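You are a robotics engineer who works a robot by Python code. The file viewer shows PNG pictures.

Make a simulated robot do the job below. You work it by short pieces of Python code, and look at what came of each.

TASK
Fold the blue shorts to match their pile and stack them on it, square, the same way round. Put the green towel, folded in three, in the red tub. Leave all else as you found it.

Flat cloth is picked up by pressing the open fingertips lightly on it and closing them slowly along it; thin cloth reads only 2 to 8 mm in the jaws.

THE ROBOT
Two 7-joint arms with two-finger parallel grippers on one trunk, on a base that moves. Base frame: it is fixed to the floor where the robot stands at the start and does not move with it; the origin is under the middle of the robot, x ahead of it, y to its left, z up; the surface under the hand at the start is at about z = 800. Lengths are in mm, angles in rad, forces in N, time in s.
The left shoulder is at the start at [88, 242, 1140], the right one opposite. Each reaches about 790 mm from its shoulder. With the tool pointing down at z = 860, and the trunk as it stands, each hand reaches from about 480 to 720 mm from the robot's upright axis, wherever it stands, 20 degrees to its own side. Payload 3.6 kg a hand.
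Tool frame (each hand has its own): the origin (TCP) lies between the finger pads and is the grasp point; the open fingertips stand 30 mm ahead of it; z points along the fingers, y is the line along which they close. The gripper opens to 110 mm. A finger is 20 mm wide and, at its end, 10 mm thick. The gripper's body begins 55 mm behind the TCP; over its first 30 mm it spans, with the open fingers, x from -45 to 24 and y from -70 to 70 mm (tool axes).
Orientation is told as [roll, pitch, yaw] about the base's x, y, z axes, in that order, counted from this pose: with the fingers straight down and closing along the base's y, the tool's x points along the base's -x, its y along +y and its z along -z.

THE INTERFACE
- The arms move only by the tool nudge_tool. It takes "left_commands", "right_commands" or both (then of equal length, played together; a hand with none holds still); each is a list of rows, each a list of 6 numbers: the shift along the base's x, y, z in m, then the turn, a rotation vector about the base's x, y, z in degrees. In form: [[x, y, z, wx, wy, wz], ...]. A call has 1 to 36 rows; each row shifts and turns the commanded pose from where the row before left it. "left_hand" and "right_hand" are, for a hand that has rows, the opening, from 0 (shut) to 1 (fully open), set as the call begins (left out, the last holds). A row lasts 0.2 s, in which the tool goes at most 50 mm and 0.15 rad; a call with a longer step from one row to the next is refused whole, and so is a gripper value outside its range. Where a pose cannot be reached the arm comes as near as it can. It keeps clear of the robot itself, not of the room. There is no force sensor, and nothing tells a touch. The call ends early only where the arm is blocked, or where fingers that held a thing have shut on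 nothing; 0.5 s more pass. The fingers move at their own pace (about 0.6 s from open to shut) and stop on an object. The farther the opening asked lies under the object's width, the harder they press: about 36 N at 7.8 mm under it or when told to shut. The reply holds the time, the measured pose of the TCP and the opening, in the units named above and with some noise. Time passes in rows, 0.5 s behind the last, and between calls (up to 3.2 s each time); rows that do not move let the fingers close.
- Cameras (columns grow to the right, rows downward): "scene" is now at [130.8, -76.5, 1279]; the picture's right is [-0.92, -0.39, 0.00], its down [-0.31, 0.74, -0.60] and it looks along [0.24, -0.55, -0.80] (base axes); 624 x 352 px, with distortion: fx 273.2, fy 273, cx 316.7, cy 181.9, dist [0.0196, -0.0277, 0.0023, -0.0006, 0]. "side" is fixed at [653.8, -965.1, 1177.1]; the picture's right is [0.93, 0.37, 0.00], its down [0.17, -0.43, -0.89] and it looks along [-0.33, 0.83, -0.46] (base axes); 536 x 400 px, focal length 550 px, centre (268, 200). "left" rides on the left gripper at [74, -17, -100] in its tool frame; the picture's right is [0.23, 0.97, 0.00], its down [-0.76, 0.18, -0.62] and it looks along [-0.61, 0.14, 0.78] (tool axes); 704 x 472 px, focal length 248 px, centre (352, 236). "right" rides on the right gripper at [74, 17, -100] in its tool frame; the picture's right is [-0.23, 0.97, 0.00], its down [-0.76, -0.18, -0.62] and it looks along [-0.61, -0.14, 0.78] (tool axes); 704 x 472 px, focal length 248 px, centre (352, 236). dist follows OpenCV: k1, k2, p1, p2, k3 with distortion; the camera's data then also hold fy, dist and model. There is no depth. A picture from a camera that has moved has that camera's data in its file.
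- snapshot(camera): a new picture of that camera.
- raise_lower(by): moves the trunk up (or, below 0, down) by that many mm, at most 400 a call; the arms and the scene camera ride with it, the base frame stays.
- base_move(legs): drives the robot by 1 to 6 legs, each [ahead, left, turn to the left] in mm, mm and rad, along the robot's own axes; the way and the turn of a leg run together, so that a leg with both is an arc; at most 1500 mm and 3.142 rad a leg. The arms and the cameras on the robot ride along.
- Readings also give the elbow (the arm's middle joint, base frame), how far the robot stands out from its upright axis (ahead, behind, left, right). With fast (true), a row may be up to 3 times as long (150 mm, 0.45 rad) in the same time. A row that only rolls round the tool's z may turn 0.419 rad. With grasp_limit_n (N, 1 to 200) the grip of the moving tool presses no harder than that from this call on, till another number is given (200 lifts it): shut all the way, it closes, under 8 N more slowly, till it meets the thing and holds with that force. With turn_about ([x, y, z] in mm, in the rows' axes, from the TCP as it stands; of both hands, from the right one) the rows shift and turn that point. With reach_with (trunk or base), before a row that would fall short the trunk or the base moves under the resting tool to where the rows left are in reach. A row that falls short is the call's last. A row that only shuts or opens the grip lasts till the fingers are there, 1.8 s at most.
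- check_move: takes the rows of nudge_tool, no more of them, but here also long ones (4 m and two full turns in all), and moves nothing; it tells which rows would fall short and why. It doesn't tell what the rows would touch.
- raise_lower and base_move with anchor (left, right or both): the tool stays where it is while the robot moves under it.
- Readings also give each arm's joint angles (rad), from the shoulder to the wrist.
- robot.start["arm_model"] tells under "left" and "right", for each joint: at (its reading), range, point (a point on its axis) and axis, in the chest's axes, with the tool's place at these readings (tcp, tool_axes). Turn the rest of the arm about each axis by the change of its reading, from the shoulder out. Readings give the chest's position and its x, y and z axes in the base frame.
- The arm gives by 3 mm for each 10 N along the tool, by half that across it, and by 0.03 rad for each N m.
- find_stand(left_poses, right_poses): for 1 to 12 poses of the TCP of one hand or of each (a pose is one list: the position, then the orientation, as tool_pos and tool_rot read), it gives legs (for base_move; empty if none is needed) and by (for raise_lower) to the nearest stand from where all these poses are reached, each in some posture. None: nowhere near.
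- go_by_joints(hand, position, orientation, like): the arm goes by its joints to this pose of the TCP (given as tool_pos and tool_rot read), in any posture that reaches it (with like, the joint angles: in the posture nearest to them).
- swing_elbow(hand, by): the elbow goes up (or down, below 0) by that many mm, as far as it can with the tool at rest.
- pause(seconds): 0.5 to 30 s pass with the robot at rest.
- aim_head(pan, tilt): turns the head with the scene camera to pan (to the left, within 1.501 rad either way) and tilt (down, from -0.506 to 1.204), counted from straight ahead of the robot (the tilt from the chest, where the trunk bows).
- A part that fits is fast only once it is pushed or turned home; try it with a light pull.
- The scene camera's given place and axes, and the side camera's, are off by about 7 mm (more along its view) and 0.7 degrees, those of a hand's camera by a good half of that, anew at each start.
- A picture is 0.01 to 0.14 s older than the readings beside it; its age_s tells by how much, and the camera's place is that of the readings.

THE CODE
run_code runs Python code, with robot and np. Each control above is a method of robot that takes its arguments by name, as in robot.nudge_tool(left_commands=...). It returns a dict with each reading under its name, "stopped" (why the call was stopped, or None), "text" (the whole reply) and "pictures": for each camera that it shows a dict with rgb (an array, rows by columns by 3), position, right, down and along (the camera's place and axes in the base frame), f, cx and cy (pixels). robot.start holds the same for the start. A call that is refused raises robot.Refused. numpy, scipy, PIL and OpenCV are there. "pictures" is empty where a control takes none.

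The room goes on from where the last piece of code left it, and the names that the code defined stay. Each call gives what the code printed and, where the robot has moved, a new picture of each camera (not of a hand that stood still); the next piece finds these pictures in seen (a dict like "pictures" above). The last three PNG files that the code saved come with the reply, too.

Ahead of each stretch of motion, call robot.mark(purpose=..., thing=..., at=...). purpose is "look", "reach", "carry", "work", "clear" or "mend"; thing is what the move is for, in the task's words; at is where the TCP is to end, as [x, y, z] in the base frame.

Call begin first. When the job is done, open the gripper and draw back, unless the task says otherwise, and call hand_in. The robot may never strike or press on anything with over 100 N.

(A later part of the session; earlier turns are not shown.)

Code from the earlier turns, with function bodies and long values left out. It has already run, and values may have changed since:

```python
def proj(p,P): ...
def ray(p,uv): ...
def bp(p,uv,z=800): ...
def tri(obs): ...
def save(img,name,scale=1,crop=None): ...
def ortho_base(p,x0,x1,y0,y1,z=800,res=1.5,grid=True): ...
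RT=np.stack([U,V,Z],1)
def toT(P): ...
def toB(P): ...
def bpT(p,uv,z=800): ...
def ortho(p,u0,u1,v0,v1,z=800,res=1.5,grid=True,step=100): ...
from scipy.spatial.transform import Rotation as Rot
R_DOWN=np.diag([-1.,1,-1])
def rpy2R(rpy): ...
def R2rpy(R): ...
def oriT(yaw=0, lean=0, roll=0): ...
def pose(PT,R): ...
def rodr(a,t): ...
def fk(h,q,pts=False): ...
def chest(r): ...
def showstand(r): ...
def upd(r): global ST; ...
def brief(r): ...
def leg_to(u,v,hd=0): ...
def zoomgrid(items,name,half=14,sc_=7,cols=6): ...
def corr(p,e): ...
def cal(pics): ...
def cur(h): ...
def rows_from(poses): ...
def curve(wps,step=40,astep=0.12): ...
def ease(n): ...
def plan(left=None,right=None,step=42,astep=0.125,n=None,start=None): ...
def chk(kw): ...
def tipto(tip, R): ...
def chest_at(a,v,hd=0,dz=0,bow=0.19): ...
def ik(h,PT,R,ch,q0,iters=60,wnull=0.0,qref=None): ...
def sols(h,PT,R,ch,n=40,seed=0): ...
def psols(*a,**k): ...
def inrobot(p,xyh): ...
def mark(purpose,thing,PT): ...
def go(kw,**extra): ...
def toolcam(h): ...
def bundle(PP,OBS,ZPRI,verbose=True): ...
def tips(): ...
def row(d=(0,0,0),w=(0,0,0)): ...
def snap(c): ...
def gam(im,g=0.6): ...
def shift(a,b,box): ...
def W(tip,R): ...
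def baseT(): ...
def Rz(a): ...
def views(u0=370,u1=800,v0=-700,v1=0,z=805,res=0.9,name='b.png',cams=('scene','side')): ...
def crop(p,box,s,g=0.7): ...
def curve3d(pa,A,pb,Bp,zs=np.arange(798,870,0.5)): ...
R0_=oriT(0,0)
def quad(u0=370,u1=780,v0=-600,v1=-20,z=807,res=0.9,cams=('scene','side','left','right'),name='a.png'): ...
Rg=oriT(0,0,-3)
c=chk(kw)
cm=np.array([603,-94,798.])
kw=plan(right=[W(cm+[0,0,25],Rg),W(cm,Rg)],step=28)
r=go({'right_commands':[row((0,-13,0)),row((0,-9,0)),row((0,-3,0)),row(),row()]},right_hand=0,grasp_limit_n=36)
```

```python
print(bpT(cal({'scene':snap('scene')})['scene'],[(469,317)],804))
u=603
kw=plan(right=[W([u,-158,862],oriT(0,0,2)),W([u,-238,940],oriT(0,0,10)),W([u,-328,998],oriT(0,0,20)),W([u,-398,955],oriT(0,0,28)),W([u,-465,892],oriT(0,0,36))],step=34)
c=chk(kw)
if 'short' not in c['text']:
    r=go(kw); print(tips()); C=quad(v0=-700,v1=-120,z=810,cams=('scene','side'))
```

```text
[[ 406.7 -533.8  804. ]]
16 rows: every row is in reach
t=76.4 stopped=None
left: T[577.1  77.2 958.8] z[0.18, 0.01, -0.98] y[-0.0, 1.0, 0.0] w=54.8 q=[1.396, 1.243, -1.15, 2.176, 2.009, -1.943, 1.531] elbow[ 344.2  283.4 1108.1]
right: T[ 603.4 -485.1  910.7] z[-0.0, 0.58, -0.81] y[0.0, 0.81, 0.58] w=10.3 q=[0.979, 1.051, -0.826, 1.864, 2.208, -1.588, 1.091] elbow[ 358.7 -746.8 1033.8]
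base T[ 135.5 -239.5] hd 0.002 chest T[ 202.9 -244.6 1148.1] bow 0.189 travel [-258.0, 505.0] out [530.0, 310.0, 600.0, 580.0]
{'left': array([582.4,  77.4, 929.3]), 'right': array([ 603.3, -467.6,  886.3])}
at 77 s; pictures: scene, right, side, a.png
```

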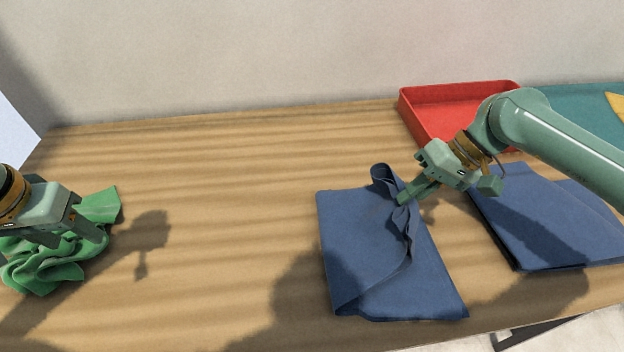

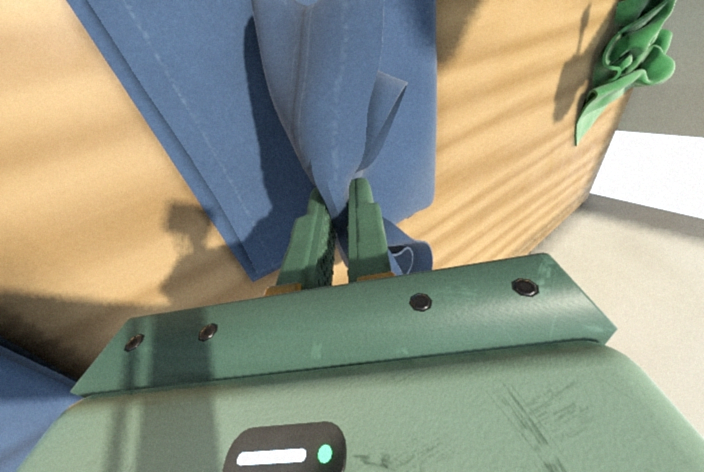

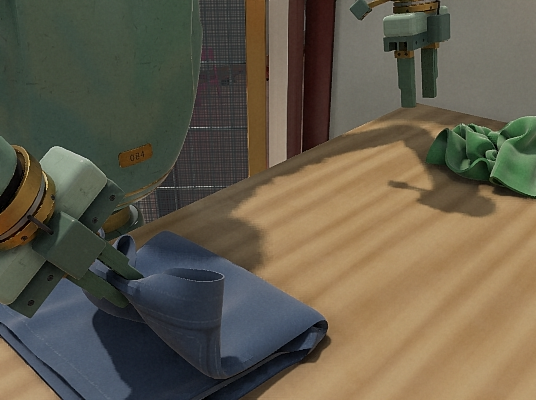

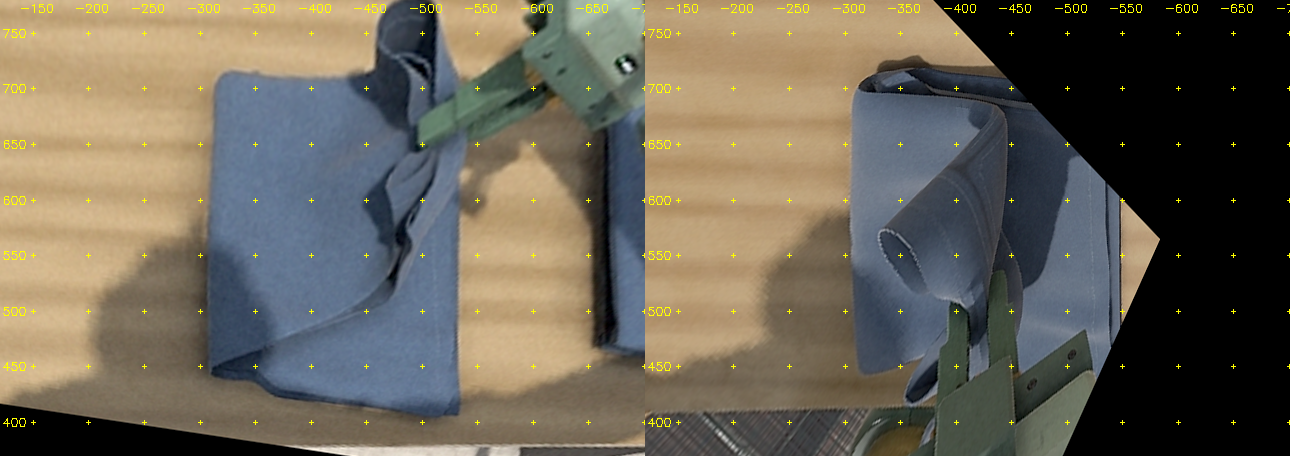

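```python
kw=plan(right=[W([u,-520,866],oriT(0,0,43)),W([u,-568,846],oriT(0,0,48))],step=26)
c=chk(kw)
if 'short' not in c['text']:
    r=go(kw); print(tips()); C=quad(v0=-700,v1=-120,z=810,cams=('scene','side'))
```

```text
6 rows: every row is in reach
t=78.6 stopped=None
left: T[577.3  77.4 958.6] z[0.18, 0.01, -0.98] y[-0.0, 1.0, 0.0] w=54.8 q=[1.4, 1.244, -1.15, 2.178, 2.012, -1.946, 1.532] elbow[ 345.   283.8 1108. ]
right: T[ 603.6 -590.1  866.3] z[-0.0, 0.74, -0.67] y[-0.0, 0.67, 0.74] w=10.3 q=[0.738, 1.141, -0.668, 1.513, 2.532, -1.62, 0.55] elbow[ 318.  -763.2 1028. ]
base T[ 135.5 -239.5] hd 0.002 chest T[ 203.5 -244.6 1147.1] bow 0.190 travel [-258.0, 505.0] out [520.0, 310.0, 600.0, 590.0]
{'left': array([582.5,  77.5, 929.1]), 'right': array([ 603.6, -567.8,  846.2])}
at 79 s; pictures: scene, right, side, a.png
```

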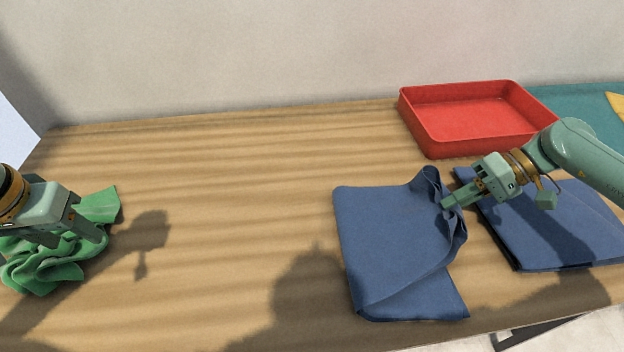

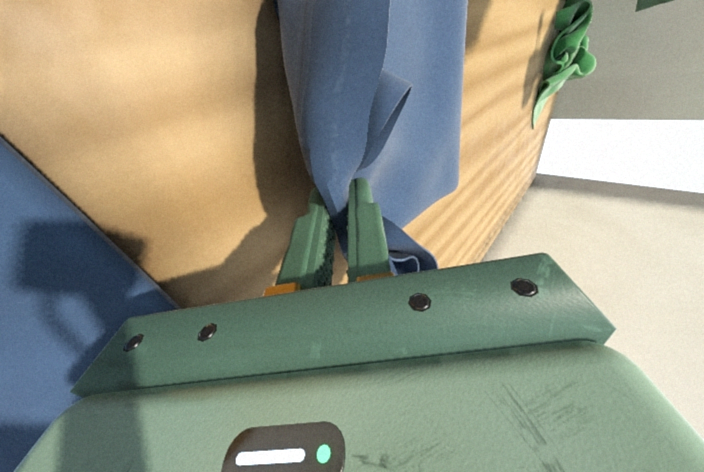

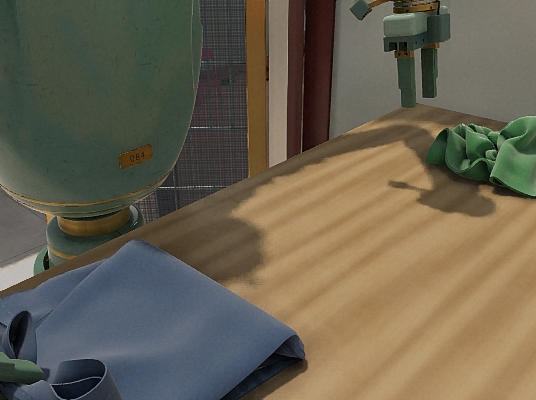

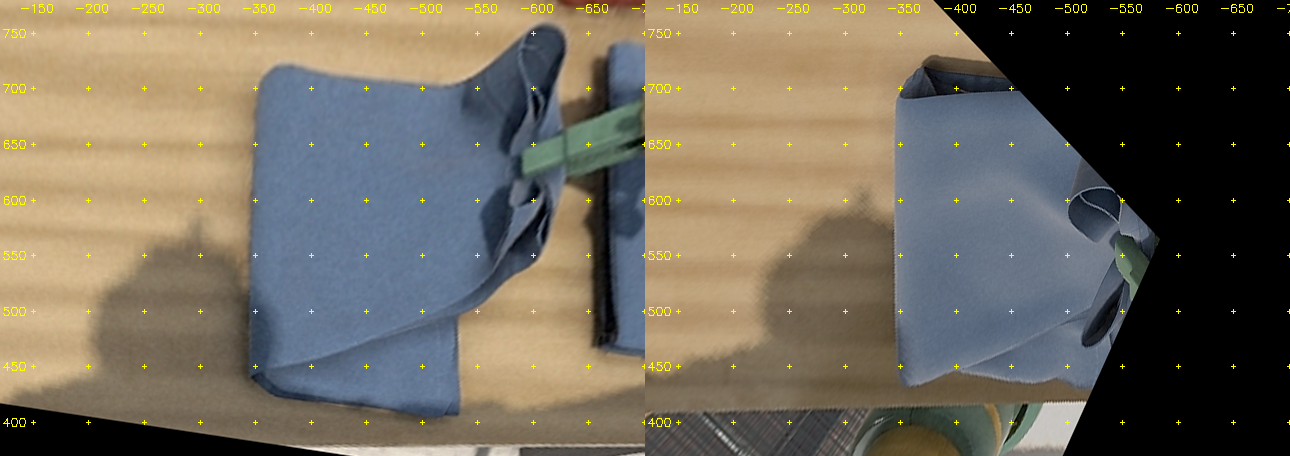

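```python
mark('clear','blue shorts',tipto([590,-680,900],oriT(0,0,40)))
kw={'right_commands':[row((0,-3,0)),row((0,-12,-1)),row((0,-22,2)),row((0,-28,10)),row((0,-25,22)),row((0,-12,22))]}
c=chk(kw)
if 'short' not in c['text']:
    r=go(kw,right_hand=0.33); print(tips()); C=quad(v0=-750,v1=-170,z=810,cams=('scene','side','right'))
```

```text
6 rows: every row is in reach
t=80.5 stopped=None
left: T[577.2  77.4 958.6] z[0.18, 0.01, -0.98] y[-0.0, 1.0, 0.0] w=54.8 q=[1.4, 1.244, -1.15, 2.178, 2.012, -1.946, 1.532] elbow[ 345.   283.8 1108. ]
right: T[ 602.9 -692.1  921.9] z[0.0, 0.74, -0.67] y[-0.01, 0.67, 0.74] w=36.2 q=[0.89, 1.222, -0.663, 1.239, 2.793, -2.002, 0.565] elbow[ 318.5 -773.5 1060.8]
base T[ 135.5 -239.5] hd 0.002 chest T[ 203.3 -244.7 1147.1] bow 0.190 travel [-258.0, 505.0] out [520.0, 310.0, 600.0, 640.0]
{'left': array([582.5,  77.5, 929.1]), 'right': array([ 602.9, -669.9,  901.7])}
at 80 s; pictures: scene, right, side, a.png
```

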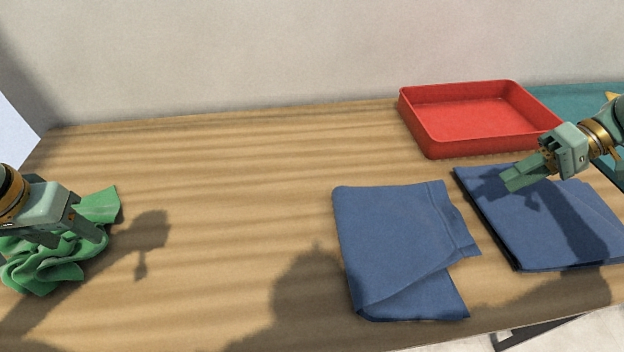

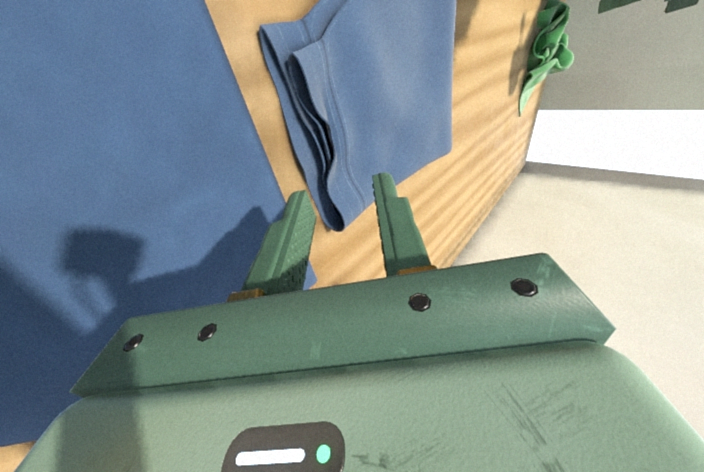

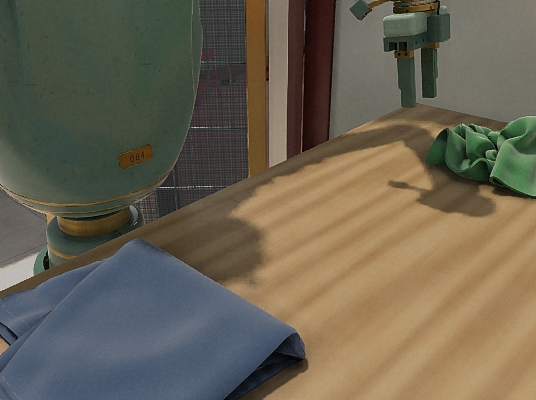

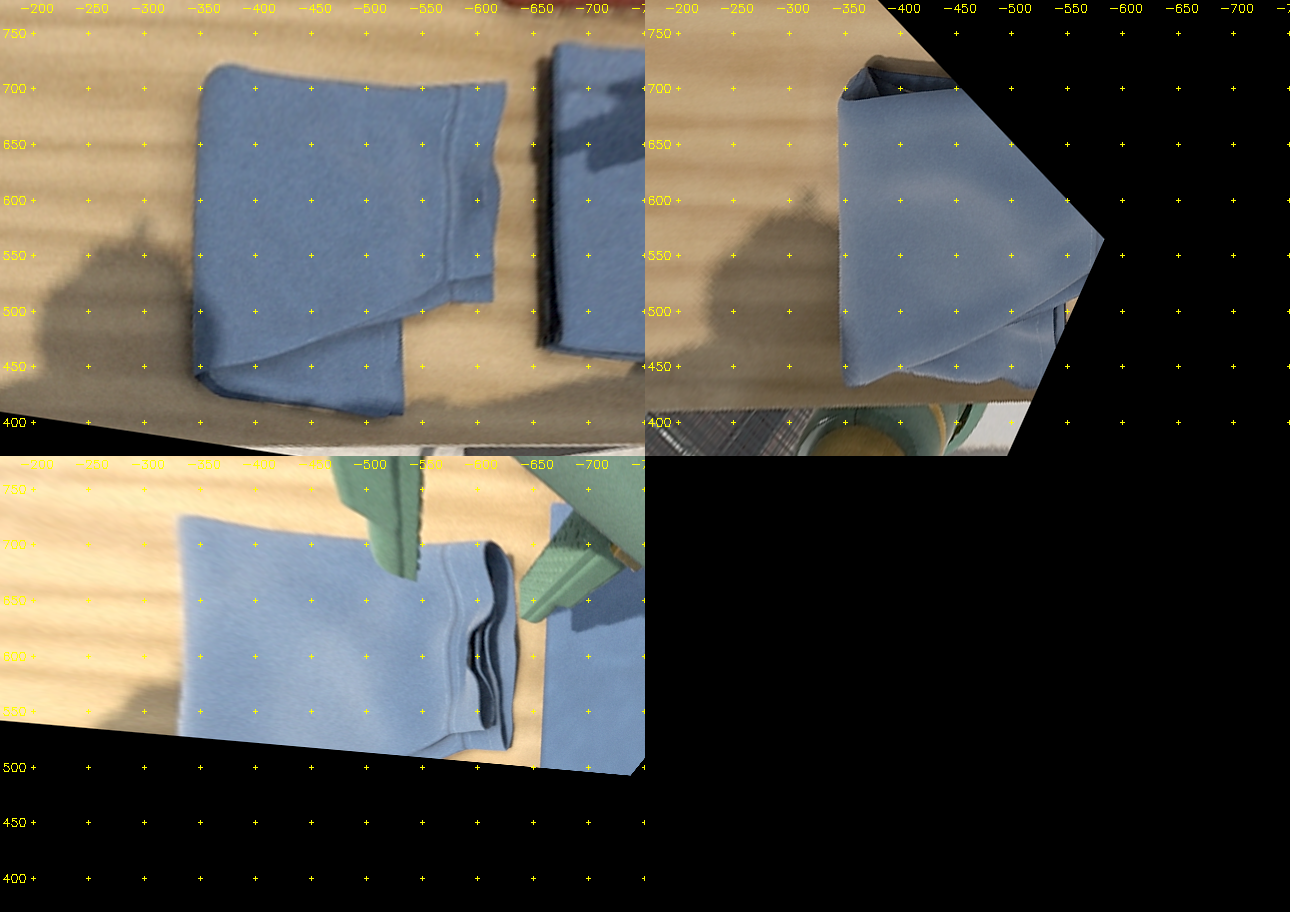

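```python
Rg=oriT(0,0,-5)
mark('reach','folded blue shorts, at the cross fold',tipto([575,-369,803],Rg))
kw=plan(right=[W([590,-420,900],oriT(0,0,20)),W([572,-165,885],Rg)],step=45,astep=0.14)
c=chk(kw)
if 'short' not in c['text']:
    pass
# preview the arm along pick, turn and lay-down from the next stand
ch=chest_at(140,-450,0,-2); q=np.array([1.4,0.2,-1.5,1.5,1.8,-1.9,2.0])
def oriY(yaw,lean=0,roll=0):  # yaw first, then lean forward / roll sideways about the table's axes
    return RT@Rot.from_euler('x',roll,degrees=True).as_matrix()@Rot.from_euler('y',-lean,degrees=True).as_matrix()@Rot.from_euler('z',yaw,degrees=True).as_matrix()@R_DOWN
for tp,R_ in [([575,-390,805],Rg),([575,-500,1000],oriY(0,15)),([600,-580,1080],oriY(20,25)),([740,-808,1075],oriY(90,25)),([640,-808,940],oriY(90,15)),([515,-808,835],oriY(90,5))]:
    q,e,a,el=ik('right',tipto(tp,R_),R_,ch,q); print(np.round(q,2).tolist(),round(e,1),round(a,3),el)
```

```text
14 rows: every row is in reach
[1.44, -0.02, -1.57, 1.45, 1.9, -1.99, 2.13] 0.0 0.0 [ 520.4 -654.6 1042.4]
[1.86, 0.4, -1.43, 2.07, 2.21, -2.12, 2.38] 0.0 0.0 [ 521.6 -787.  1174.2]
[1.94, 0.64, -1.26, 2.17, 2.31, -2.28, 1.96] 0.0 0.0 [ 485.7 -856.5 1196. ]
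[1.37, 0.74, -0.47, 1.61, 2.05, -2.63, -0.08] 0.0 0.0 [ 456.  -892.5 1073.9]
[0.87, 0.93, -0.35, 1.99, 2.04, -2.48, -0.03] 0.0 0.0 [ 368.1 -936.2 1007. ]
[0.22, 1.03, -0.08, 2.27, 1.89, -2.27, -0.1] 0.1 0.0 [ 259.8 -958.3  979.9]
at 80 s; pictures: scene, side
```

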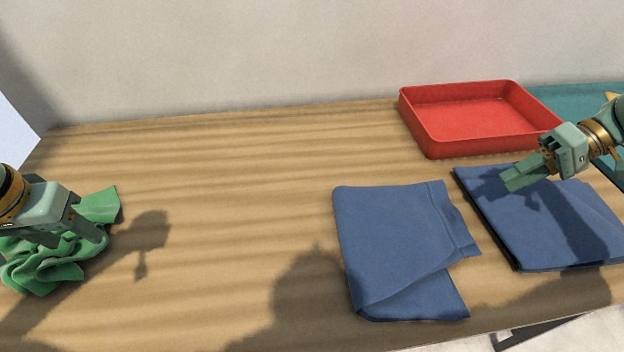

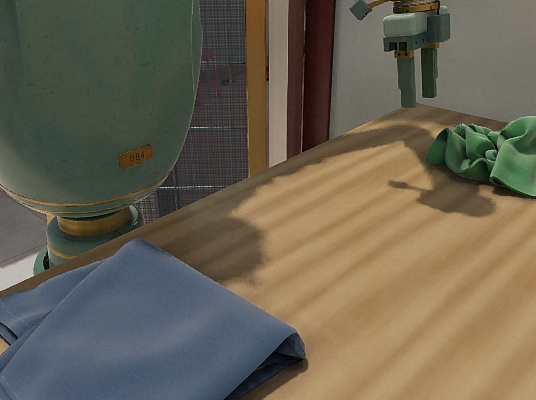

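```python
kw=plan(right=[W([590,-520,895],oriT(0,0,25)),W([578,-372,868],Rg)],step=45,astep=0.14)
c=chk(kw)
if 'short' not in c['text']:
    r=go(kw,right_hand=64/110); print(tips()); C=quad(v0=-750,v1=-170,z=812,cams=('scene','right'))
```

```text
9 rows: every row is in reach
t=83.3 stopped=None
left: T[577.1  77.5 958.7] z[0.18, 0.01, -0.98] y[-0.0, 1.0, 0.0] w=54.8 q=[1.4, 1.244, -1.15, 2.178, 2.012, -1.946, 1.532] elbow[ 345.   283.8 1108. ]
right: T[ 578.1 -368.7  897.9] z[-0.0, -0.08, -1.0] y[0.0, 1.0, -0.08] w=64.3 q=[1.445, 0.559, -1.386, 1.957, 2.089, -2.199, 2.133] elbow[ 489.8 -628.1 1059.1]
base T[ 135.5 -239.5] hd 0.002 chest T[ 203.4 -244.5 1147.1] bow 0.190 travel [-258.0, 505.0] out [500.0, 310.0, 600.0, 450.0]
{'left': array([582.4,  77.7, 929.2]), 'right': array([ 578.1, -371.2,  868. ])}
at 83 s; pictures: scene, right, side, a.png
```

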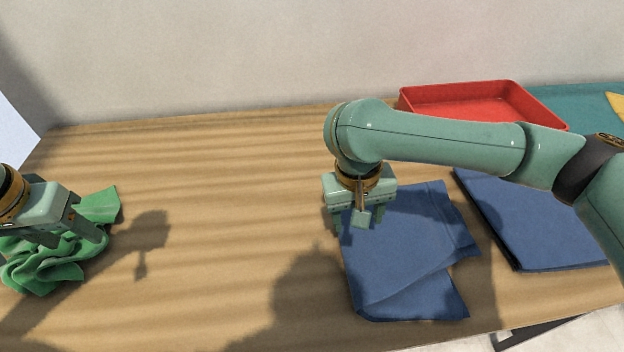

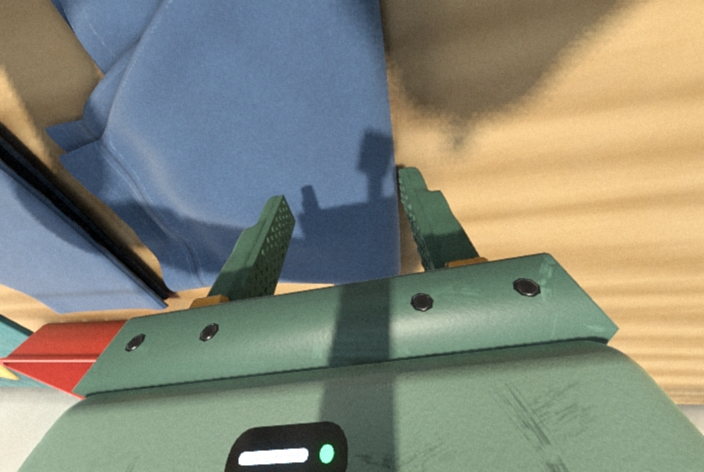

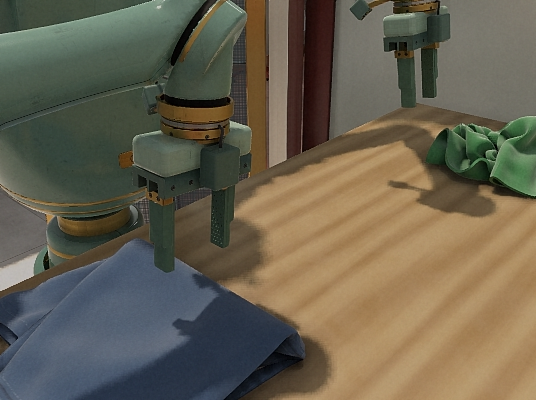

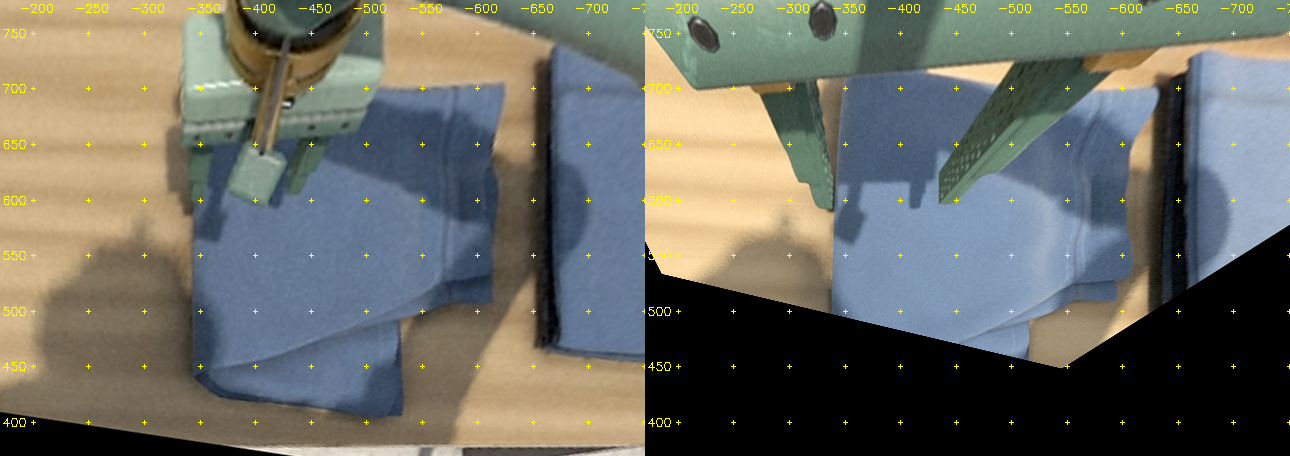

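```python
cm=np.array([577,-367,800.])
kw=plan(right=[W(cm+[0,0,25],Rg),W(cm,Rg)],step=28)
r=go(kw); lag=tips()['right']-cm; print(lag)
pre=snap('right'); save(pre['rgb'],'a.png')
if 1<lag[2]<5:
    mark('carry','folded blue shorts, onto the pile',tipto([515,-808,835],oriY(90,0)))
    r=go({'right_commands':[row((0,-11,0)),row((0,-7,0)),row((0,-2,0)),row(),row()]},right_hand=0,grasp_limit_n=36); print(tips())
```

```text
t=84.2 stopped=None
left: T[576.3  77.4 959.2] z[0.18, 0.01, -0.98] y[-0.0, 1.0, 0.0] w=54.8 q=[1.396, 1.243, -1.152, 2.176, 2.007, -1.941, 1.531] elbow[ 344.   283.1 1109. ]
right: T[ 576.3 -364.2  832.4] z[0.01, -0.09, -1.0] y[0.01, 1.0, -0.09] w=64.0 q=[1.253, 0.524, -1.367, 1.887, 1.855, -2.149, 2.047] elbow[ 473.2 -618.  1010.1]
base T[ 135.5 -239.5] hd 0.002 chest T[ 201.8 -244.3 1148.5] bow 0.188 travel [-258.0, 505.0] out [500.0, 310.0, 600.0, 440.0]
[-0.5  0.1  2.5]
t=86.0 stopped=None
left: T[576.4  78.2 958.6] z[0.18, 0.01, -0.98] y[-0.0, 1.0, 0.0] w=54.8 q=[1.396, 1.243, -1.152, 2.176, 2.007, -1.941, 1.531] elbow[ 344.7  283.8 1107.9]
right: T[ 576.9 -382.3  836.6] z[0.01, -0.08, -1.0] y[0.0, 1.0, -0.08] w=12.7 q=[1.25, 0.585, -1.349, 1.925, 1.852, -2.133, 2.009] elbow[ 465.5 -634.9 1013.2]
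base T[ 135.5 -239.5] hd 0.002 chest T[ 201.8 -243.8 1148.5] bow 0.188 travel [-258.0, 505.0] out [500.0, 310.0, 600.0, 460.0]
{'left': array([581.6,  78.4, 929.1]), 'right': array([ 577.3, -384.8,  806.7])}
at 86 s; pictures: scene, right, side, a.png
```

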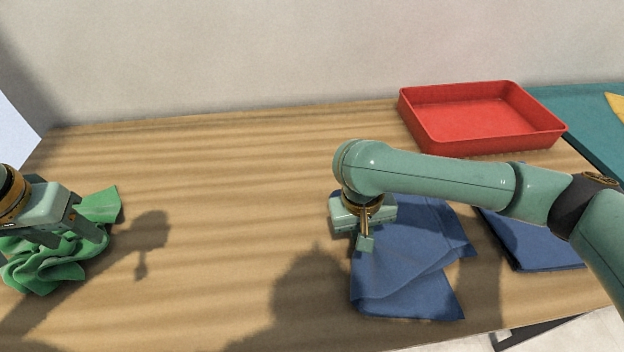

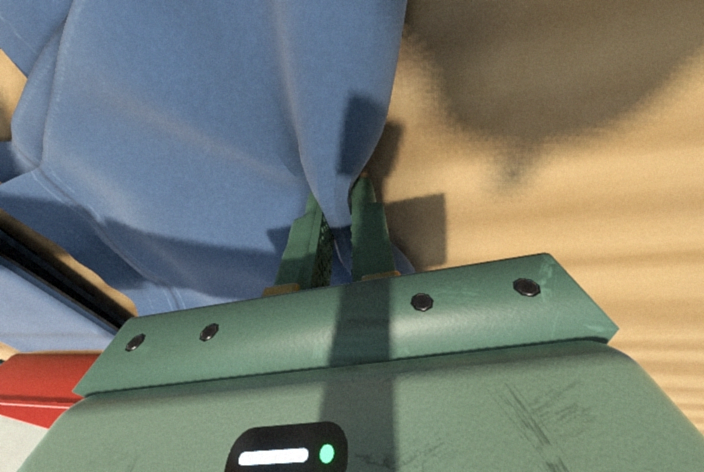

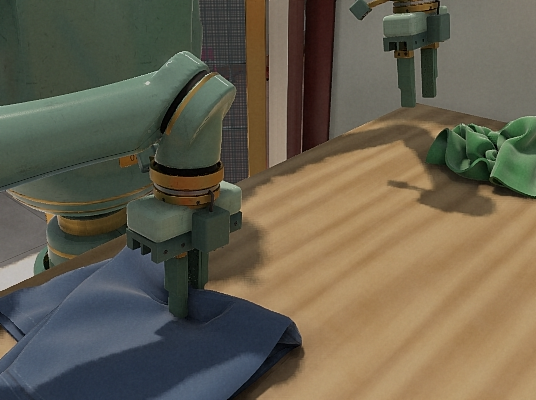

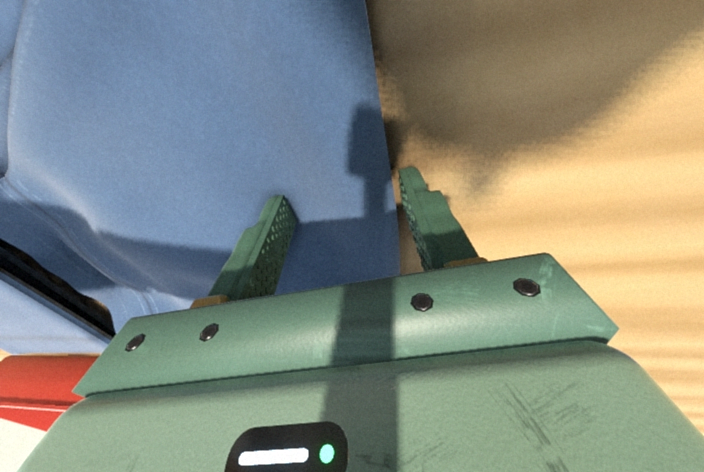

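```python
kw=plan(right=[W([577,-395,870],oriY(0,0,-3)),W([580,-440,980],oriY(0,8,0)),W([590,-480,1080],oriY(0,20,0))],step=34)
c=chk(kw)
if 'short' not in c['text']:
    r=go(kw); print(tips())
```

```text
10 rows: every row is in reach
t=88.3 stopped=None
left: T[577.3  77.4 958.8] z[0.18, 0.01, -0.98] y[-0.0, 1.0, 0.0] w=54.8 q=[1.4, 1.243, -1.15, 2.178, 2.012, -1.944, 1.532] elbow[ 344.7  283.8 1107.9]
right: T[ 579.6 -482.  1101.3] z[0.33, -0.0, -0.94] y[0.01, 1.0, -0.0] w=11.9 q=[1.826, 0.972, -1.134, 2.201, 2.423, -2.32, 2.053] elbow[ 418.3 -729.1 1166. ]
base T[ 135.5 -239.5] hd 0.002 chest T[ 203.5 -244.7 1147.4] bow 0.190 travel [-258.0, 505.0] out [480.0, 310.0, 600.0, 560.0]
{'left': array([582.5,  77.5, 929.3]), 'right': array([ 589.4, -482.1, 1073. ])}
at 89 s; pictures: scene, right, side
```

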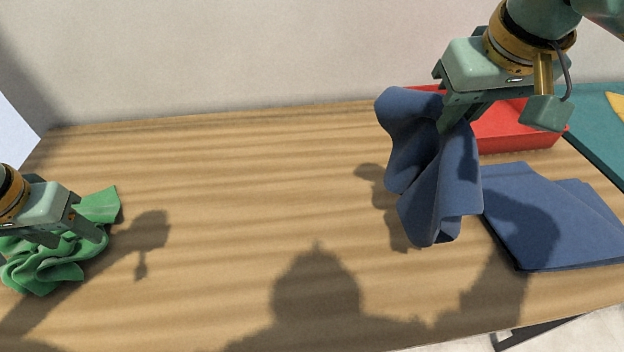

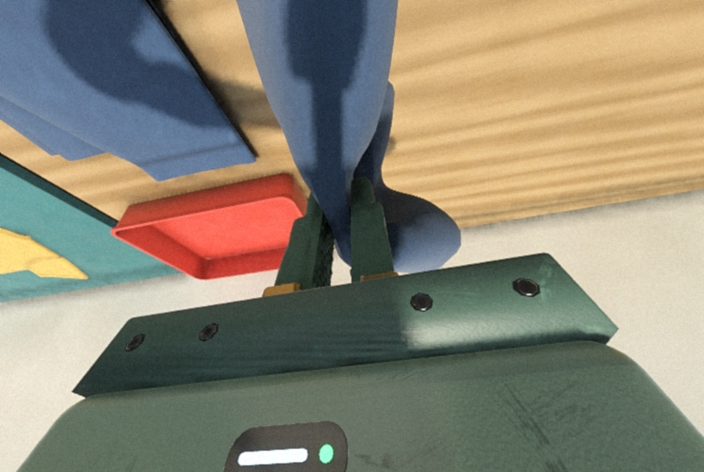

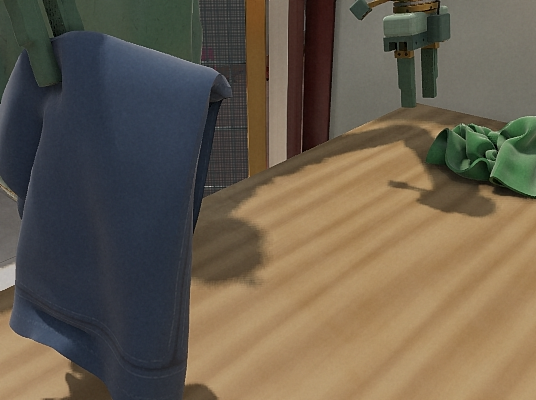

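```python
def oriTool(yaw,tilt): # yaw about vertical, then tilt about the tool's own x so the ridge stays level
    return RT@Rot.from_euler('z',yaw,degrees=True).as_matrix()@Rot.from_euler('x',-tilt,degrees=True).as_matrix()@R_DOWN
print(np.round(RT.T@oriTool(90,20),2))
kw=plan(right=[W([630,-500,1080],oriTool(35,8)),W([690,-512,1082],oriTool(90.5,20))],step=34,astep=0.13)
c=chk(kw)
if 'short' not in c['text']:
    r=go(kw); print(tips())
    r=robot.base_move(legs=[leg_to(137,-537,0)]); brief(r); print(tips())
    r=robot.aim_head(pan=-0.45,tilt=0.85); upd(r)
```

```text
[[-0.  -0.9  0.3]
 [-1.   0.  -0. ]
 [ 0.  -0.3 -0.9]]
15 rows: every row is in reach
t=95.9 stopped=None
left: T[577.3  77.4 958.6] z[0.17, 0.01, -0.98] y[-0.0, 1.0, 0.0] w=54.8 q=[1.395, 1.243, -1.152, 2.176, 2.005, -1.941, 1.531] elbow[ 344.   283.2 1109.1]
right: T[ 680.2 -512.3 1109.2] z[0.34, 0.0, -0.94] y[-0.94, -0.01, -0.34] w=10.8 q=[1.679, 0.833, -0.988, 1.801, 2.246, -2.393, 0.176] elbow[ 449.8 -701.5 1140. ]
base T[ 135.5 -239.5] hd 0.002 chest T[ 203.1 -244.8 1148.6] bow 0.189 travel [-258.0, 505.0] out [580.0, 310.0, 600.0, 540.0]
{'left': array([582.5,  77.6, 929.1]), 'right': array([ 690.4, -512.3, 1081. ])}
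t=98.6 stopped=None
left: T[ 578.6 -225.3  958.9] z[0.18, 0.0, -0.98] y[0.0, 1.0, 0.0] w=54.8 q=[1.395, 1.243, -1.152, 2.176, 2.007, -1.941, 1.531] elbow[ 345.6  -18.  1109. ]
right: T[ 679.6 -815.  1109.2] z[0.34, 0.0, -0.94] y[-0.94, -0.0, -0.34] w=10.8 q=[1.679, 0.833, -0.99, 1.801, 2.248, -2.391, 0.178] elbow[  448.5 -1002.7  1139.8]
base T[ 133.2 -547.4] hd -0.002 chest T[ 203.3 -546.5 1148.8] bow 0.189 travel [-259.0, 504.0] out [580.0, 300.0, 600.0, 540.0]
{'left': array([ 583.9, -225.2,  929.4]), 'right': array([ 689.8, -815. , 1081. ])}
at 100 s; pictures: scene, right, left, side
```

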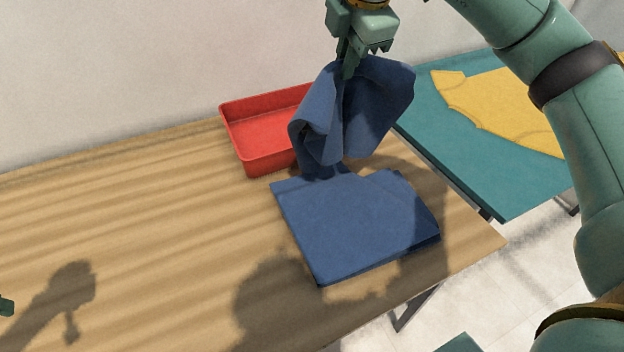

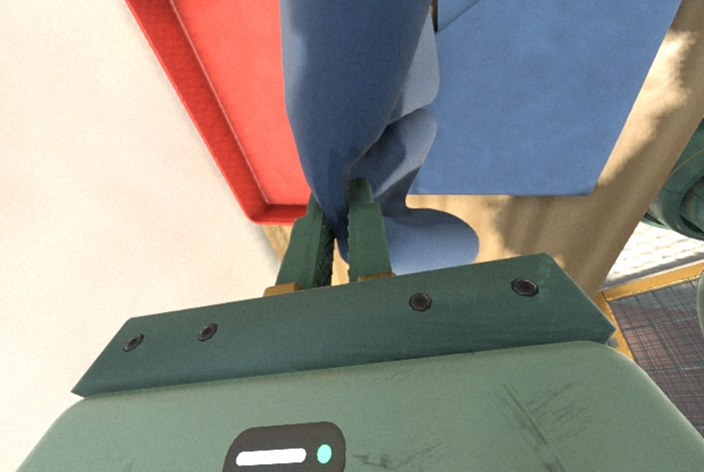

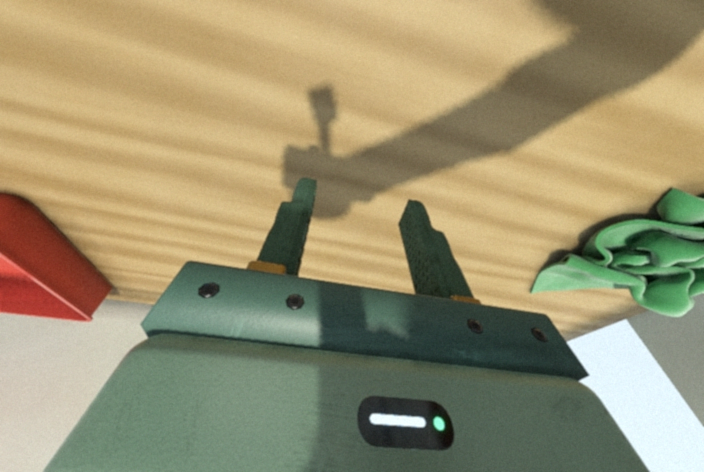

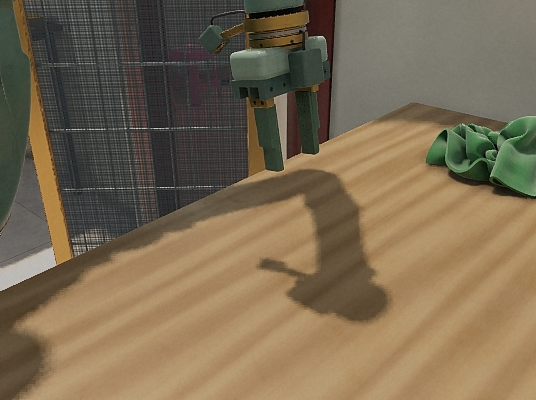

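```python
P8=dict(seen);C8=cal(P8)
save(crop(P8['scene'],(255,20,455,300),4,0.65),'a.png')
ims=[ortho(C8[c],380,800,-1050,-600,z=822,res=0.8,step=50) for c in('scene','right')]
save(gam(np.hstack(ims),0.8),'b.png')
print(toT(C8['scene']['position']))
```

```text
[ 300.4 -583.  1303.6]
at 100 s; pictures: a.png, b.png
```

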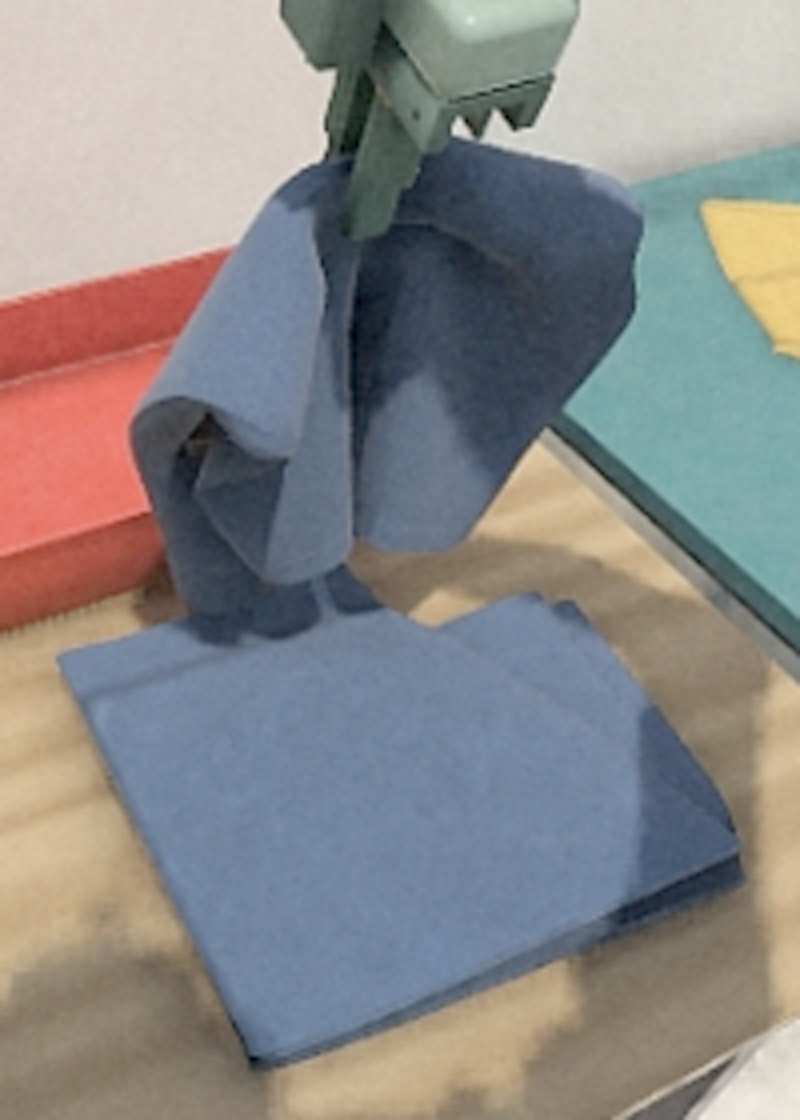

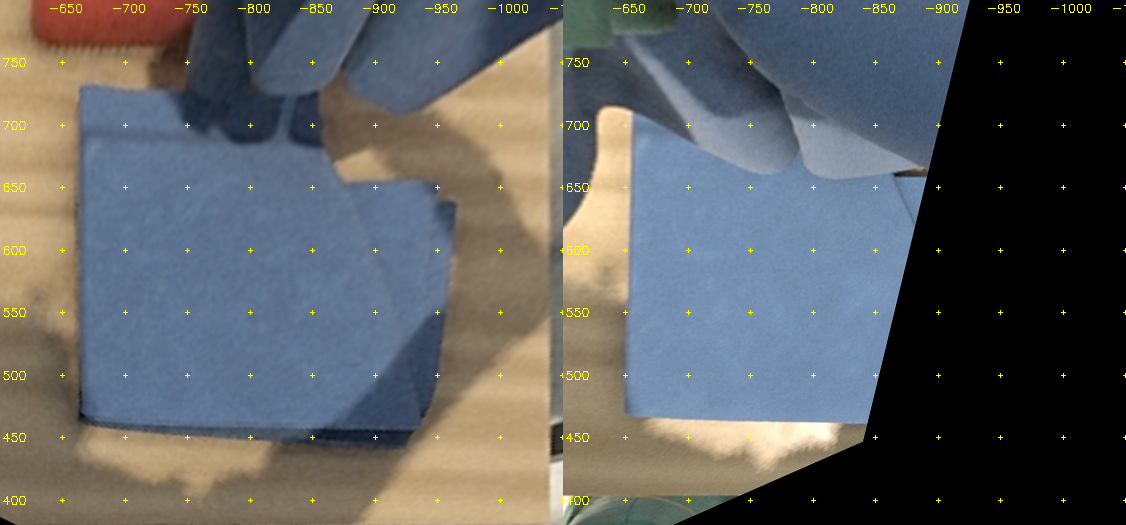

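```python
mark('mend','folded blue shorts: set down to grip both ends of the fold',tipto([500,-460,812],oriTool(90,5)))
RL=oriTool(-90,0)
kw=plan(right=[W([690,-600,1075],oriTool(90,20)),W([735,-462,1050],oriTool(90,22)),W([690,-460,985],oriTool(90,20)),W([590,-460,885],oriTool(90,14)),W([505,-460,815],oriTool(90,6))],
        left=[W([545,-190,930],oriTool(-45,0)),W([500,-190,915],RL)],step=38)
c=chk(kw)
```

```text
20 rows: every row is in reach
at 101 s; pictures: scene, side
```

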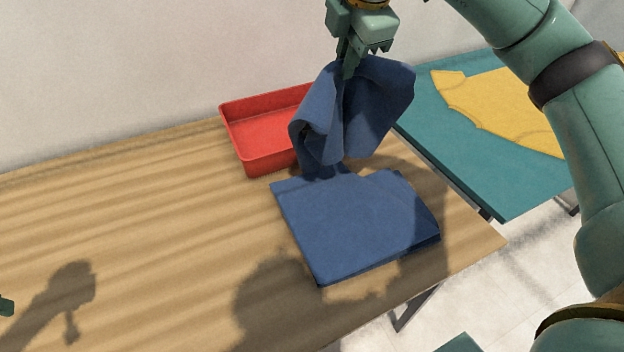

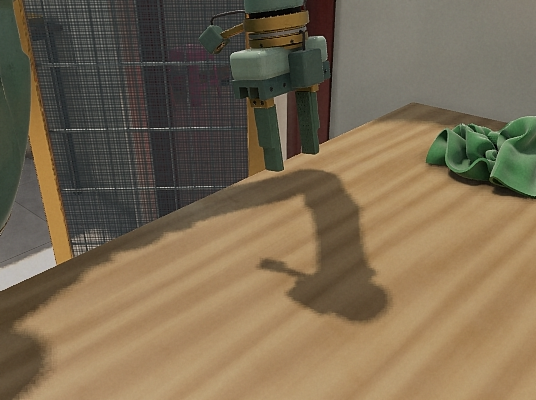

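```python
r=go(kw,left_hand=64/110); print(tips())
r=robot.aim_head(pan=-0.05,tilt=0.9); upd(r)
C=quad(v0=-750,v1=-170,z=810,cams=('scene','side'))
```

```text
t=105.5 stopped=None
left: T[ 499.8 -190.2  945.1] z[0.0, 0.0, -1.0] y[1.0, -0.0, 0.0] w=63.7 q=[1.208, 1.456, -1.031, 2.3, 2.161, -1.96, -0.099] elbow[ 283.7    2.7 1124.1]
right: T[ 500.9 -459.3  846.8] z[0.11, 0.0, -0.99] y[-0.99, 0.0, -0.11] w=10.8 q=[1.333, -0.038, -1.555, 1.742, 1.752, -2.084, 0.876] elbow[ 504.2 -747.3 1016. ]
base T[ 133.2 -547.5] hd -0.002 chest T[ 202.7 -545.7 1149.5] bow 0.187 travel [-259.0, 504.0] out [440.0, 300.0, 620.0, 300.0]
{'left': array([ 499.8, -190.2,  915.1]), 'right': array([ 504.3, -459.3,  817. ])}
at 107 s; pictures: scene, right, left, side, a.png
```

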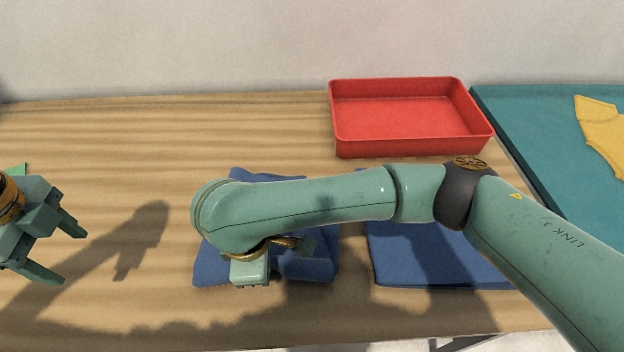

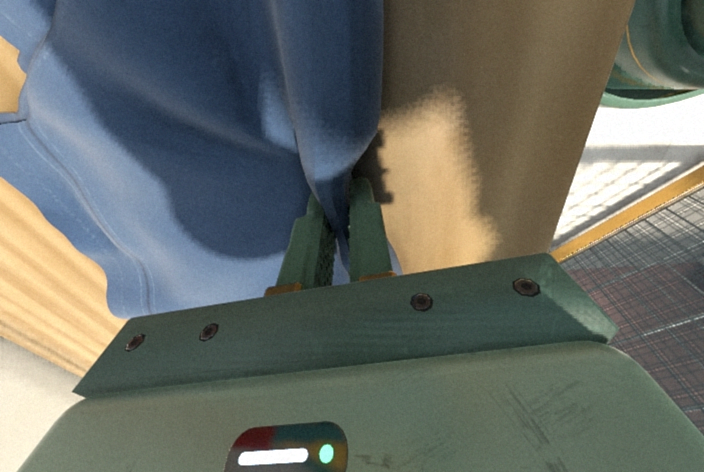

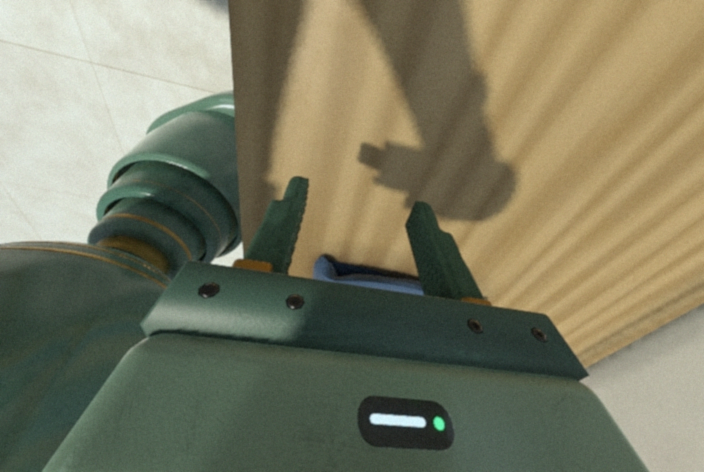

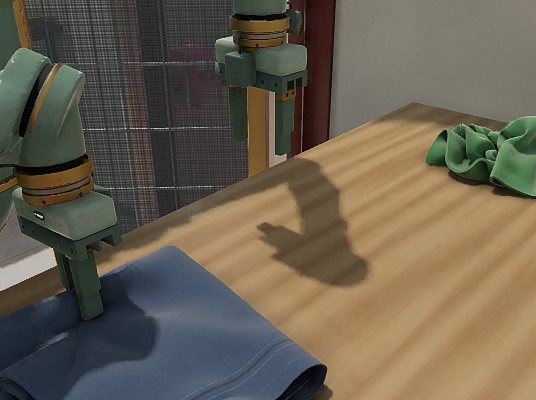

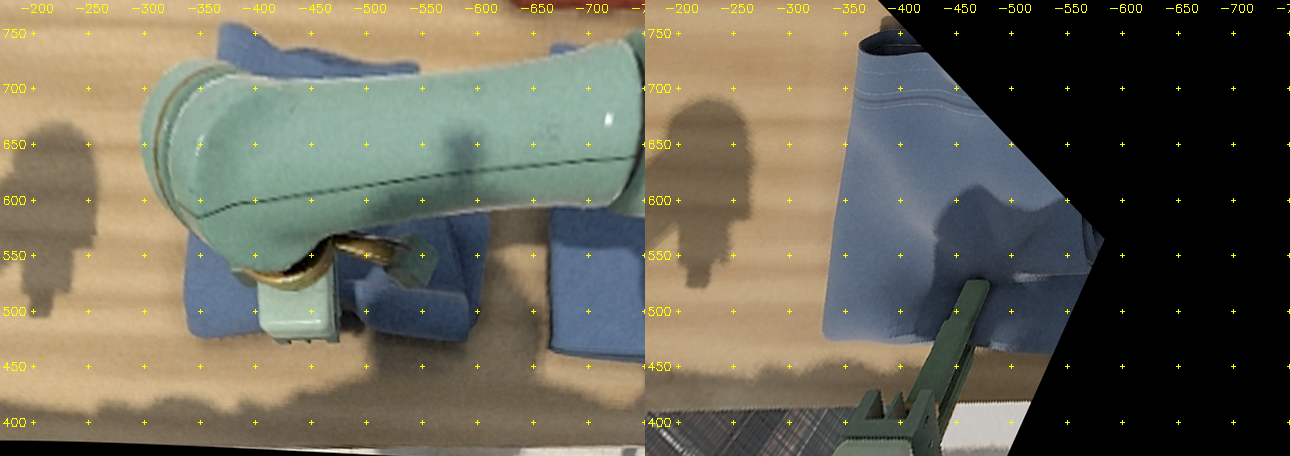

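```python
RR_=oriTool(90,5); RL_=oriTool(-90,-5)
print(np.round(RT.T@RL_,2)[:,2])
mark('reach','folded blue shorts, both ends of the fold',tipto([495,-560,803],RR_))
r=go({'right_commands':[row((-12,0,1)),row((-9,0,4)),row((-2,0,20))]},right_hand=64/110)
kw=plan(right=[W([483,-490,880],RR_),W([495,-590,900],RR_)],left=[W([497,-320,900],RL_)],step=40)
c=chk(kw)
if 'short' not in c['text']:
    r=go(kw); C=quad(v0=-750,v1=-170,z=812)
```

```text
[ 0.1  0.  -1. ]
t=108.5 stopped=None
left: T[ 500.  -190.2  945.2] z[-0.0, 0.0, -1.0] y[1.0, 0.0, 0.0] w=63.7 q=[1.21, 1.456, -1.031, 2.3, 2.162, -1.962, -0.096] elbow[ 283.7    2.7 1124.1]
right: T[ 479.3 -459.9  870.3] z[0.11, 0.0, -0.99] y[-0.99, 0.0, -0.11] w=63.5 q=[1.395, -0.051, -1.56, 1.826, 1.852, -2.122, 0.995] elbow[ 511.3 -743.8 1033.1]
base T[ 133.2 -547.5] hd -0.002 chest T[ 202.9 -545.7 1149.2] bow 0.188 travel [-259.0, 504.0] out [450.0, 300.0, 620.0, 300.0]
6 rows: every row is in reach
t=110.2 stopped=None
left: T[ 494.  -320.   930.5] z[0.09, -0.0, -1.0] y[1.0, 0.0, 0.09] w=63.7 q=[1.307, 1.051, -1.182, 2.463, 2.07, -2.124, 0.508] elbow[ 388.9  -47.8 1074. ]
right: T[ 492.1 -590.6  930.3] z[0.09, 0.0, -1.0] y[-1.0, -0.01, -0.09] w=63.5 q=[1.536, 0.372, -1.459, 2.211, 2.084, -2.159, 0.976] elbow[ 515.5 -875.4 1079.1]
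base T[ 133.2 -547.4] hd -0.002 chest T[ 203.  -545.6 1148.8] bow 0.188 travel [-259.0, 504.0] out [440.0, 300.0, 570.0, 390.0]
at 110 s; pictures: scene, right, left, side, a.png
```

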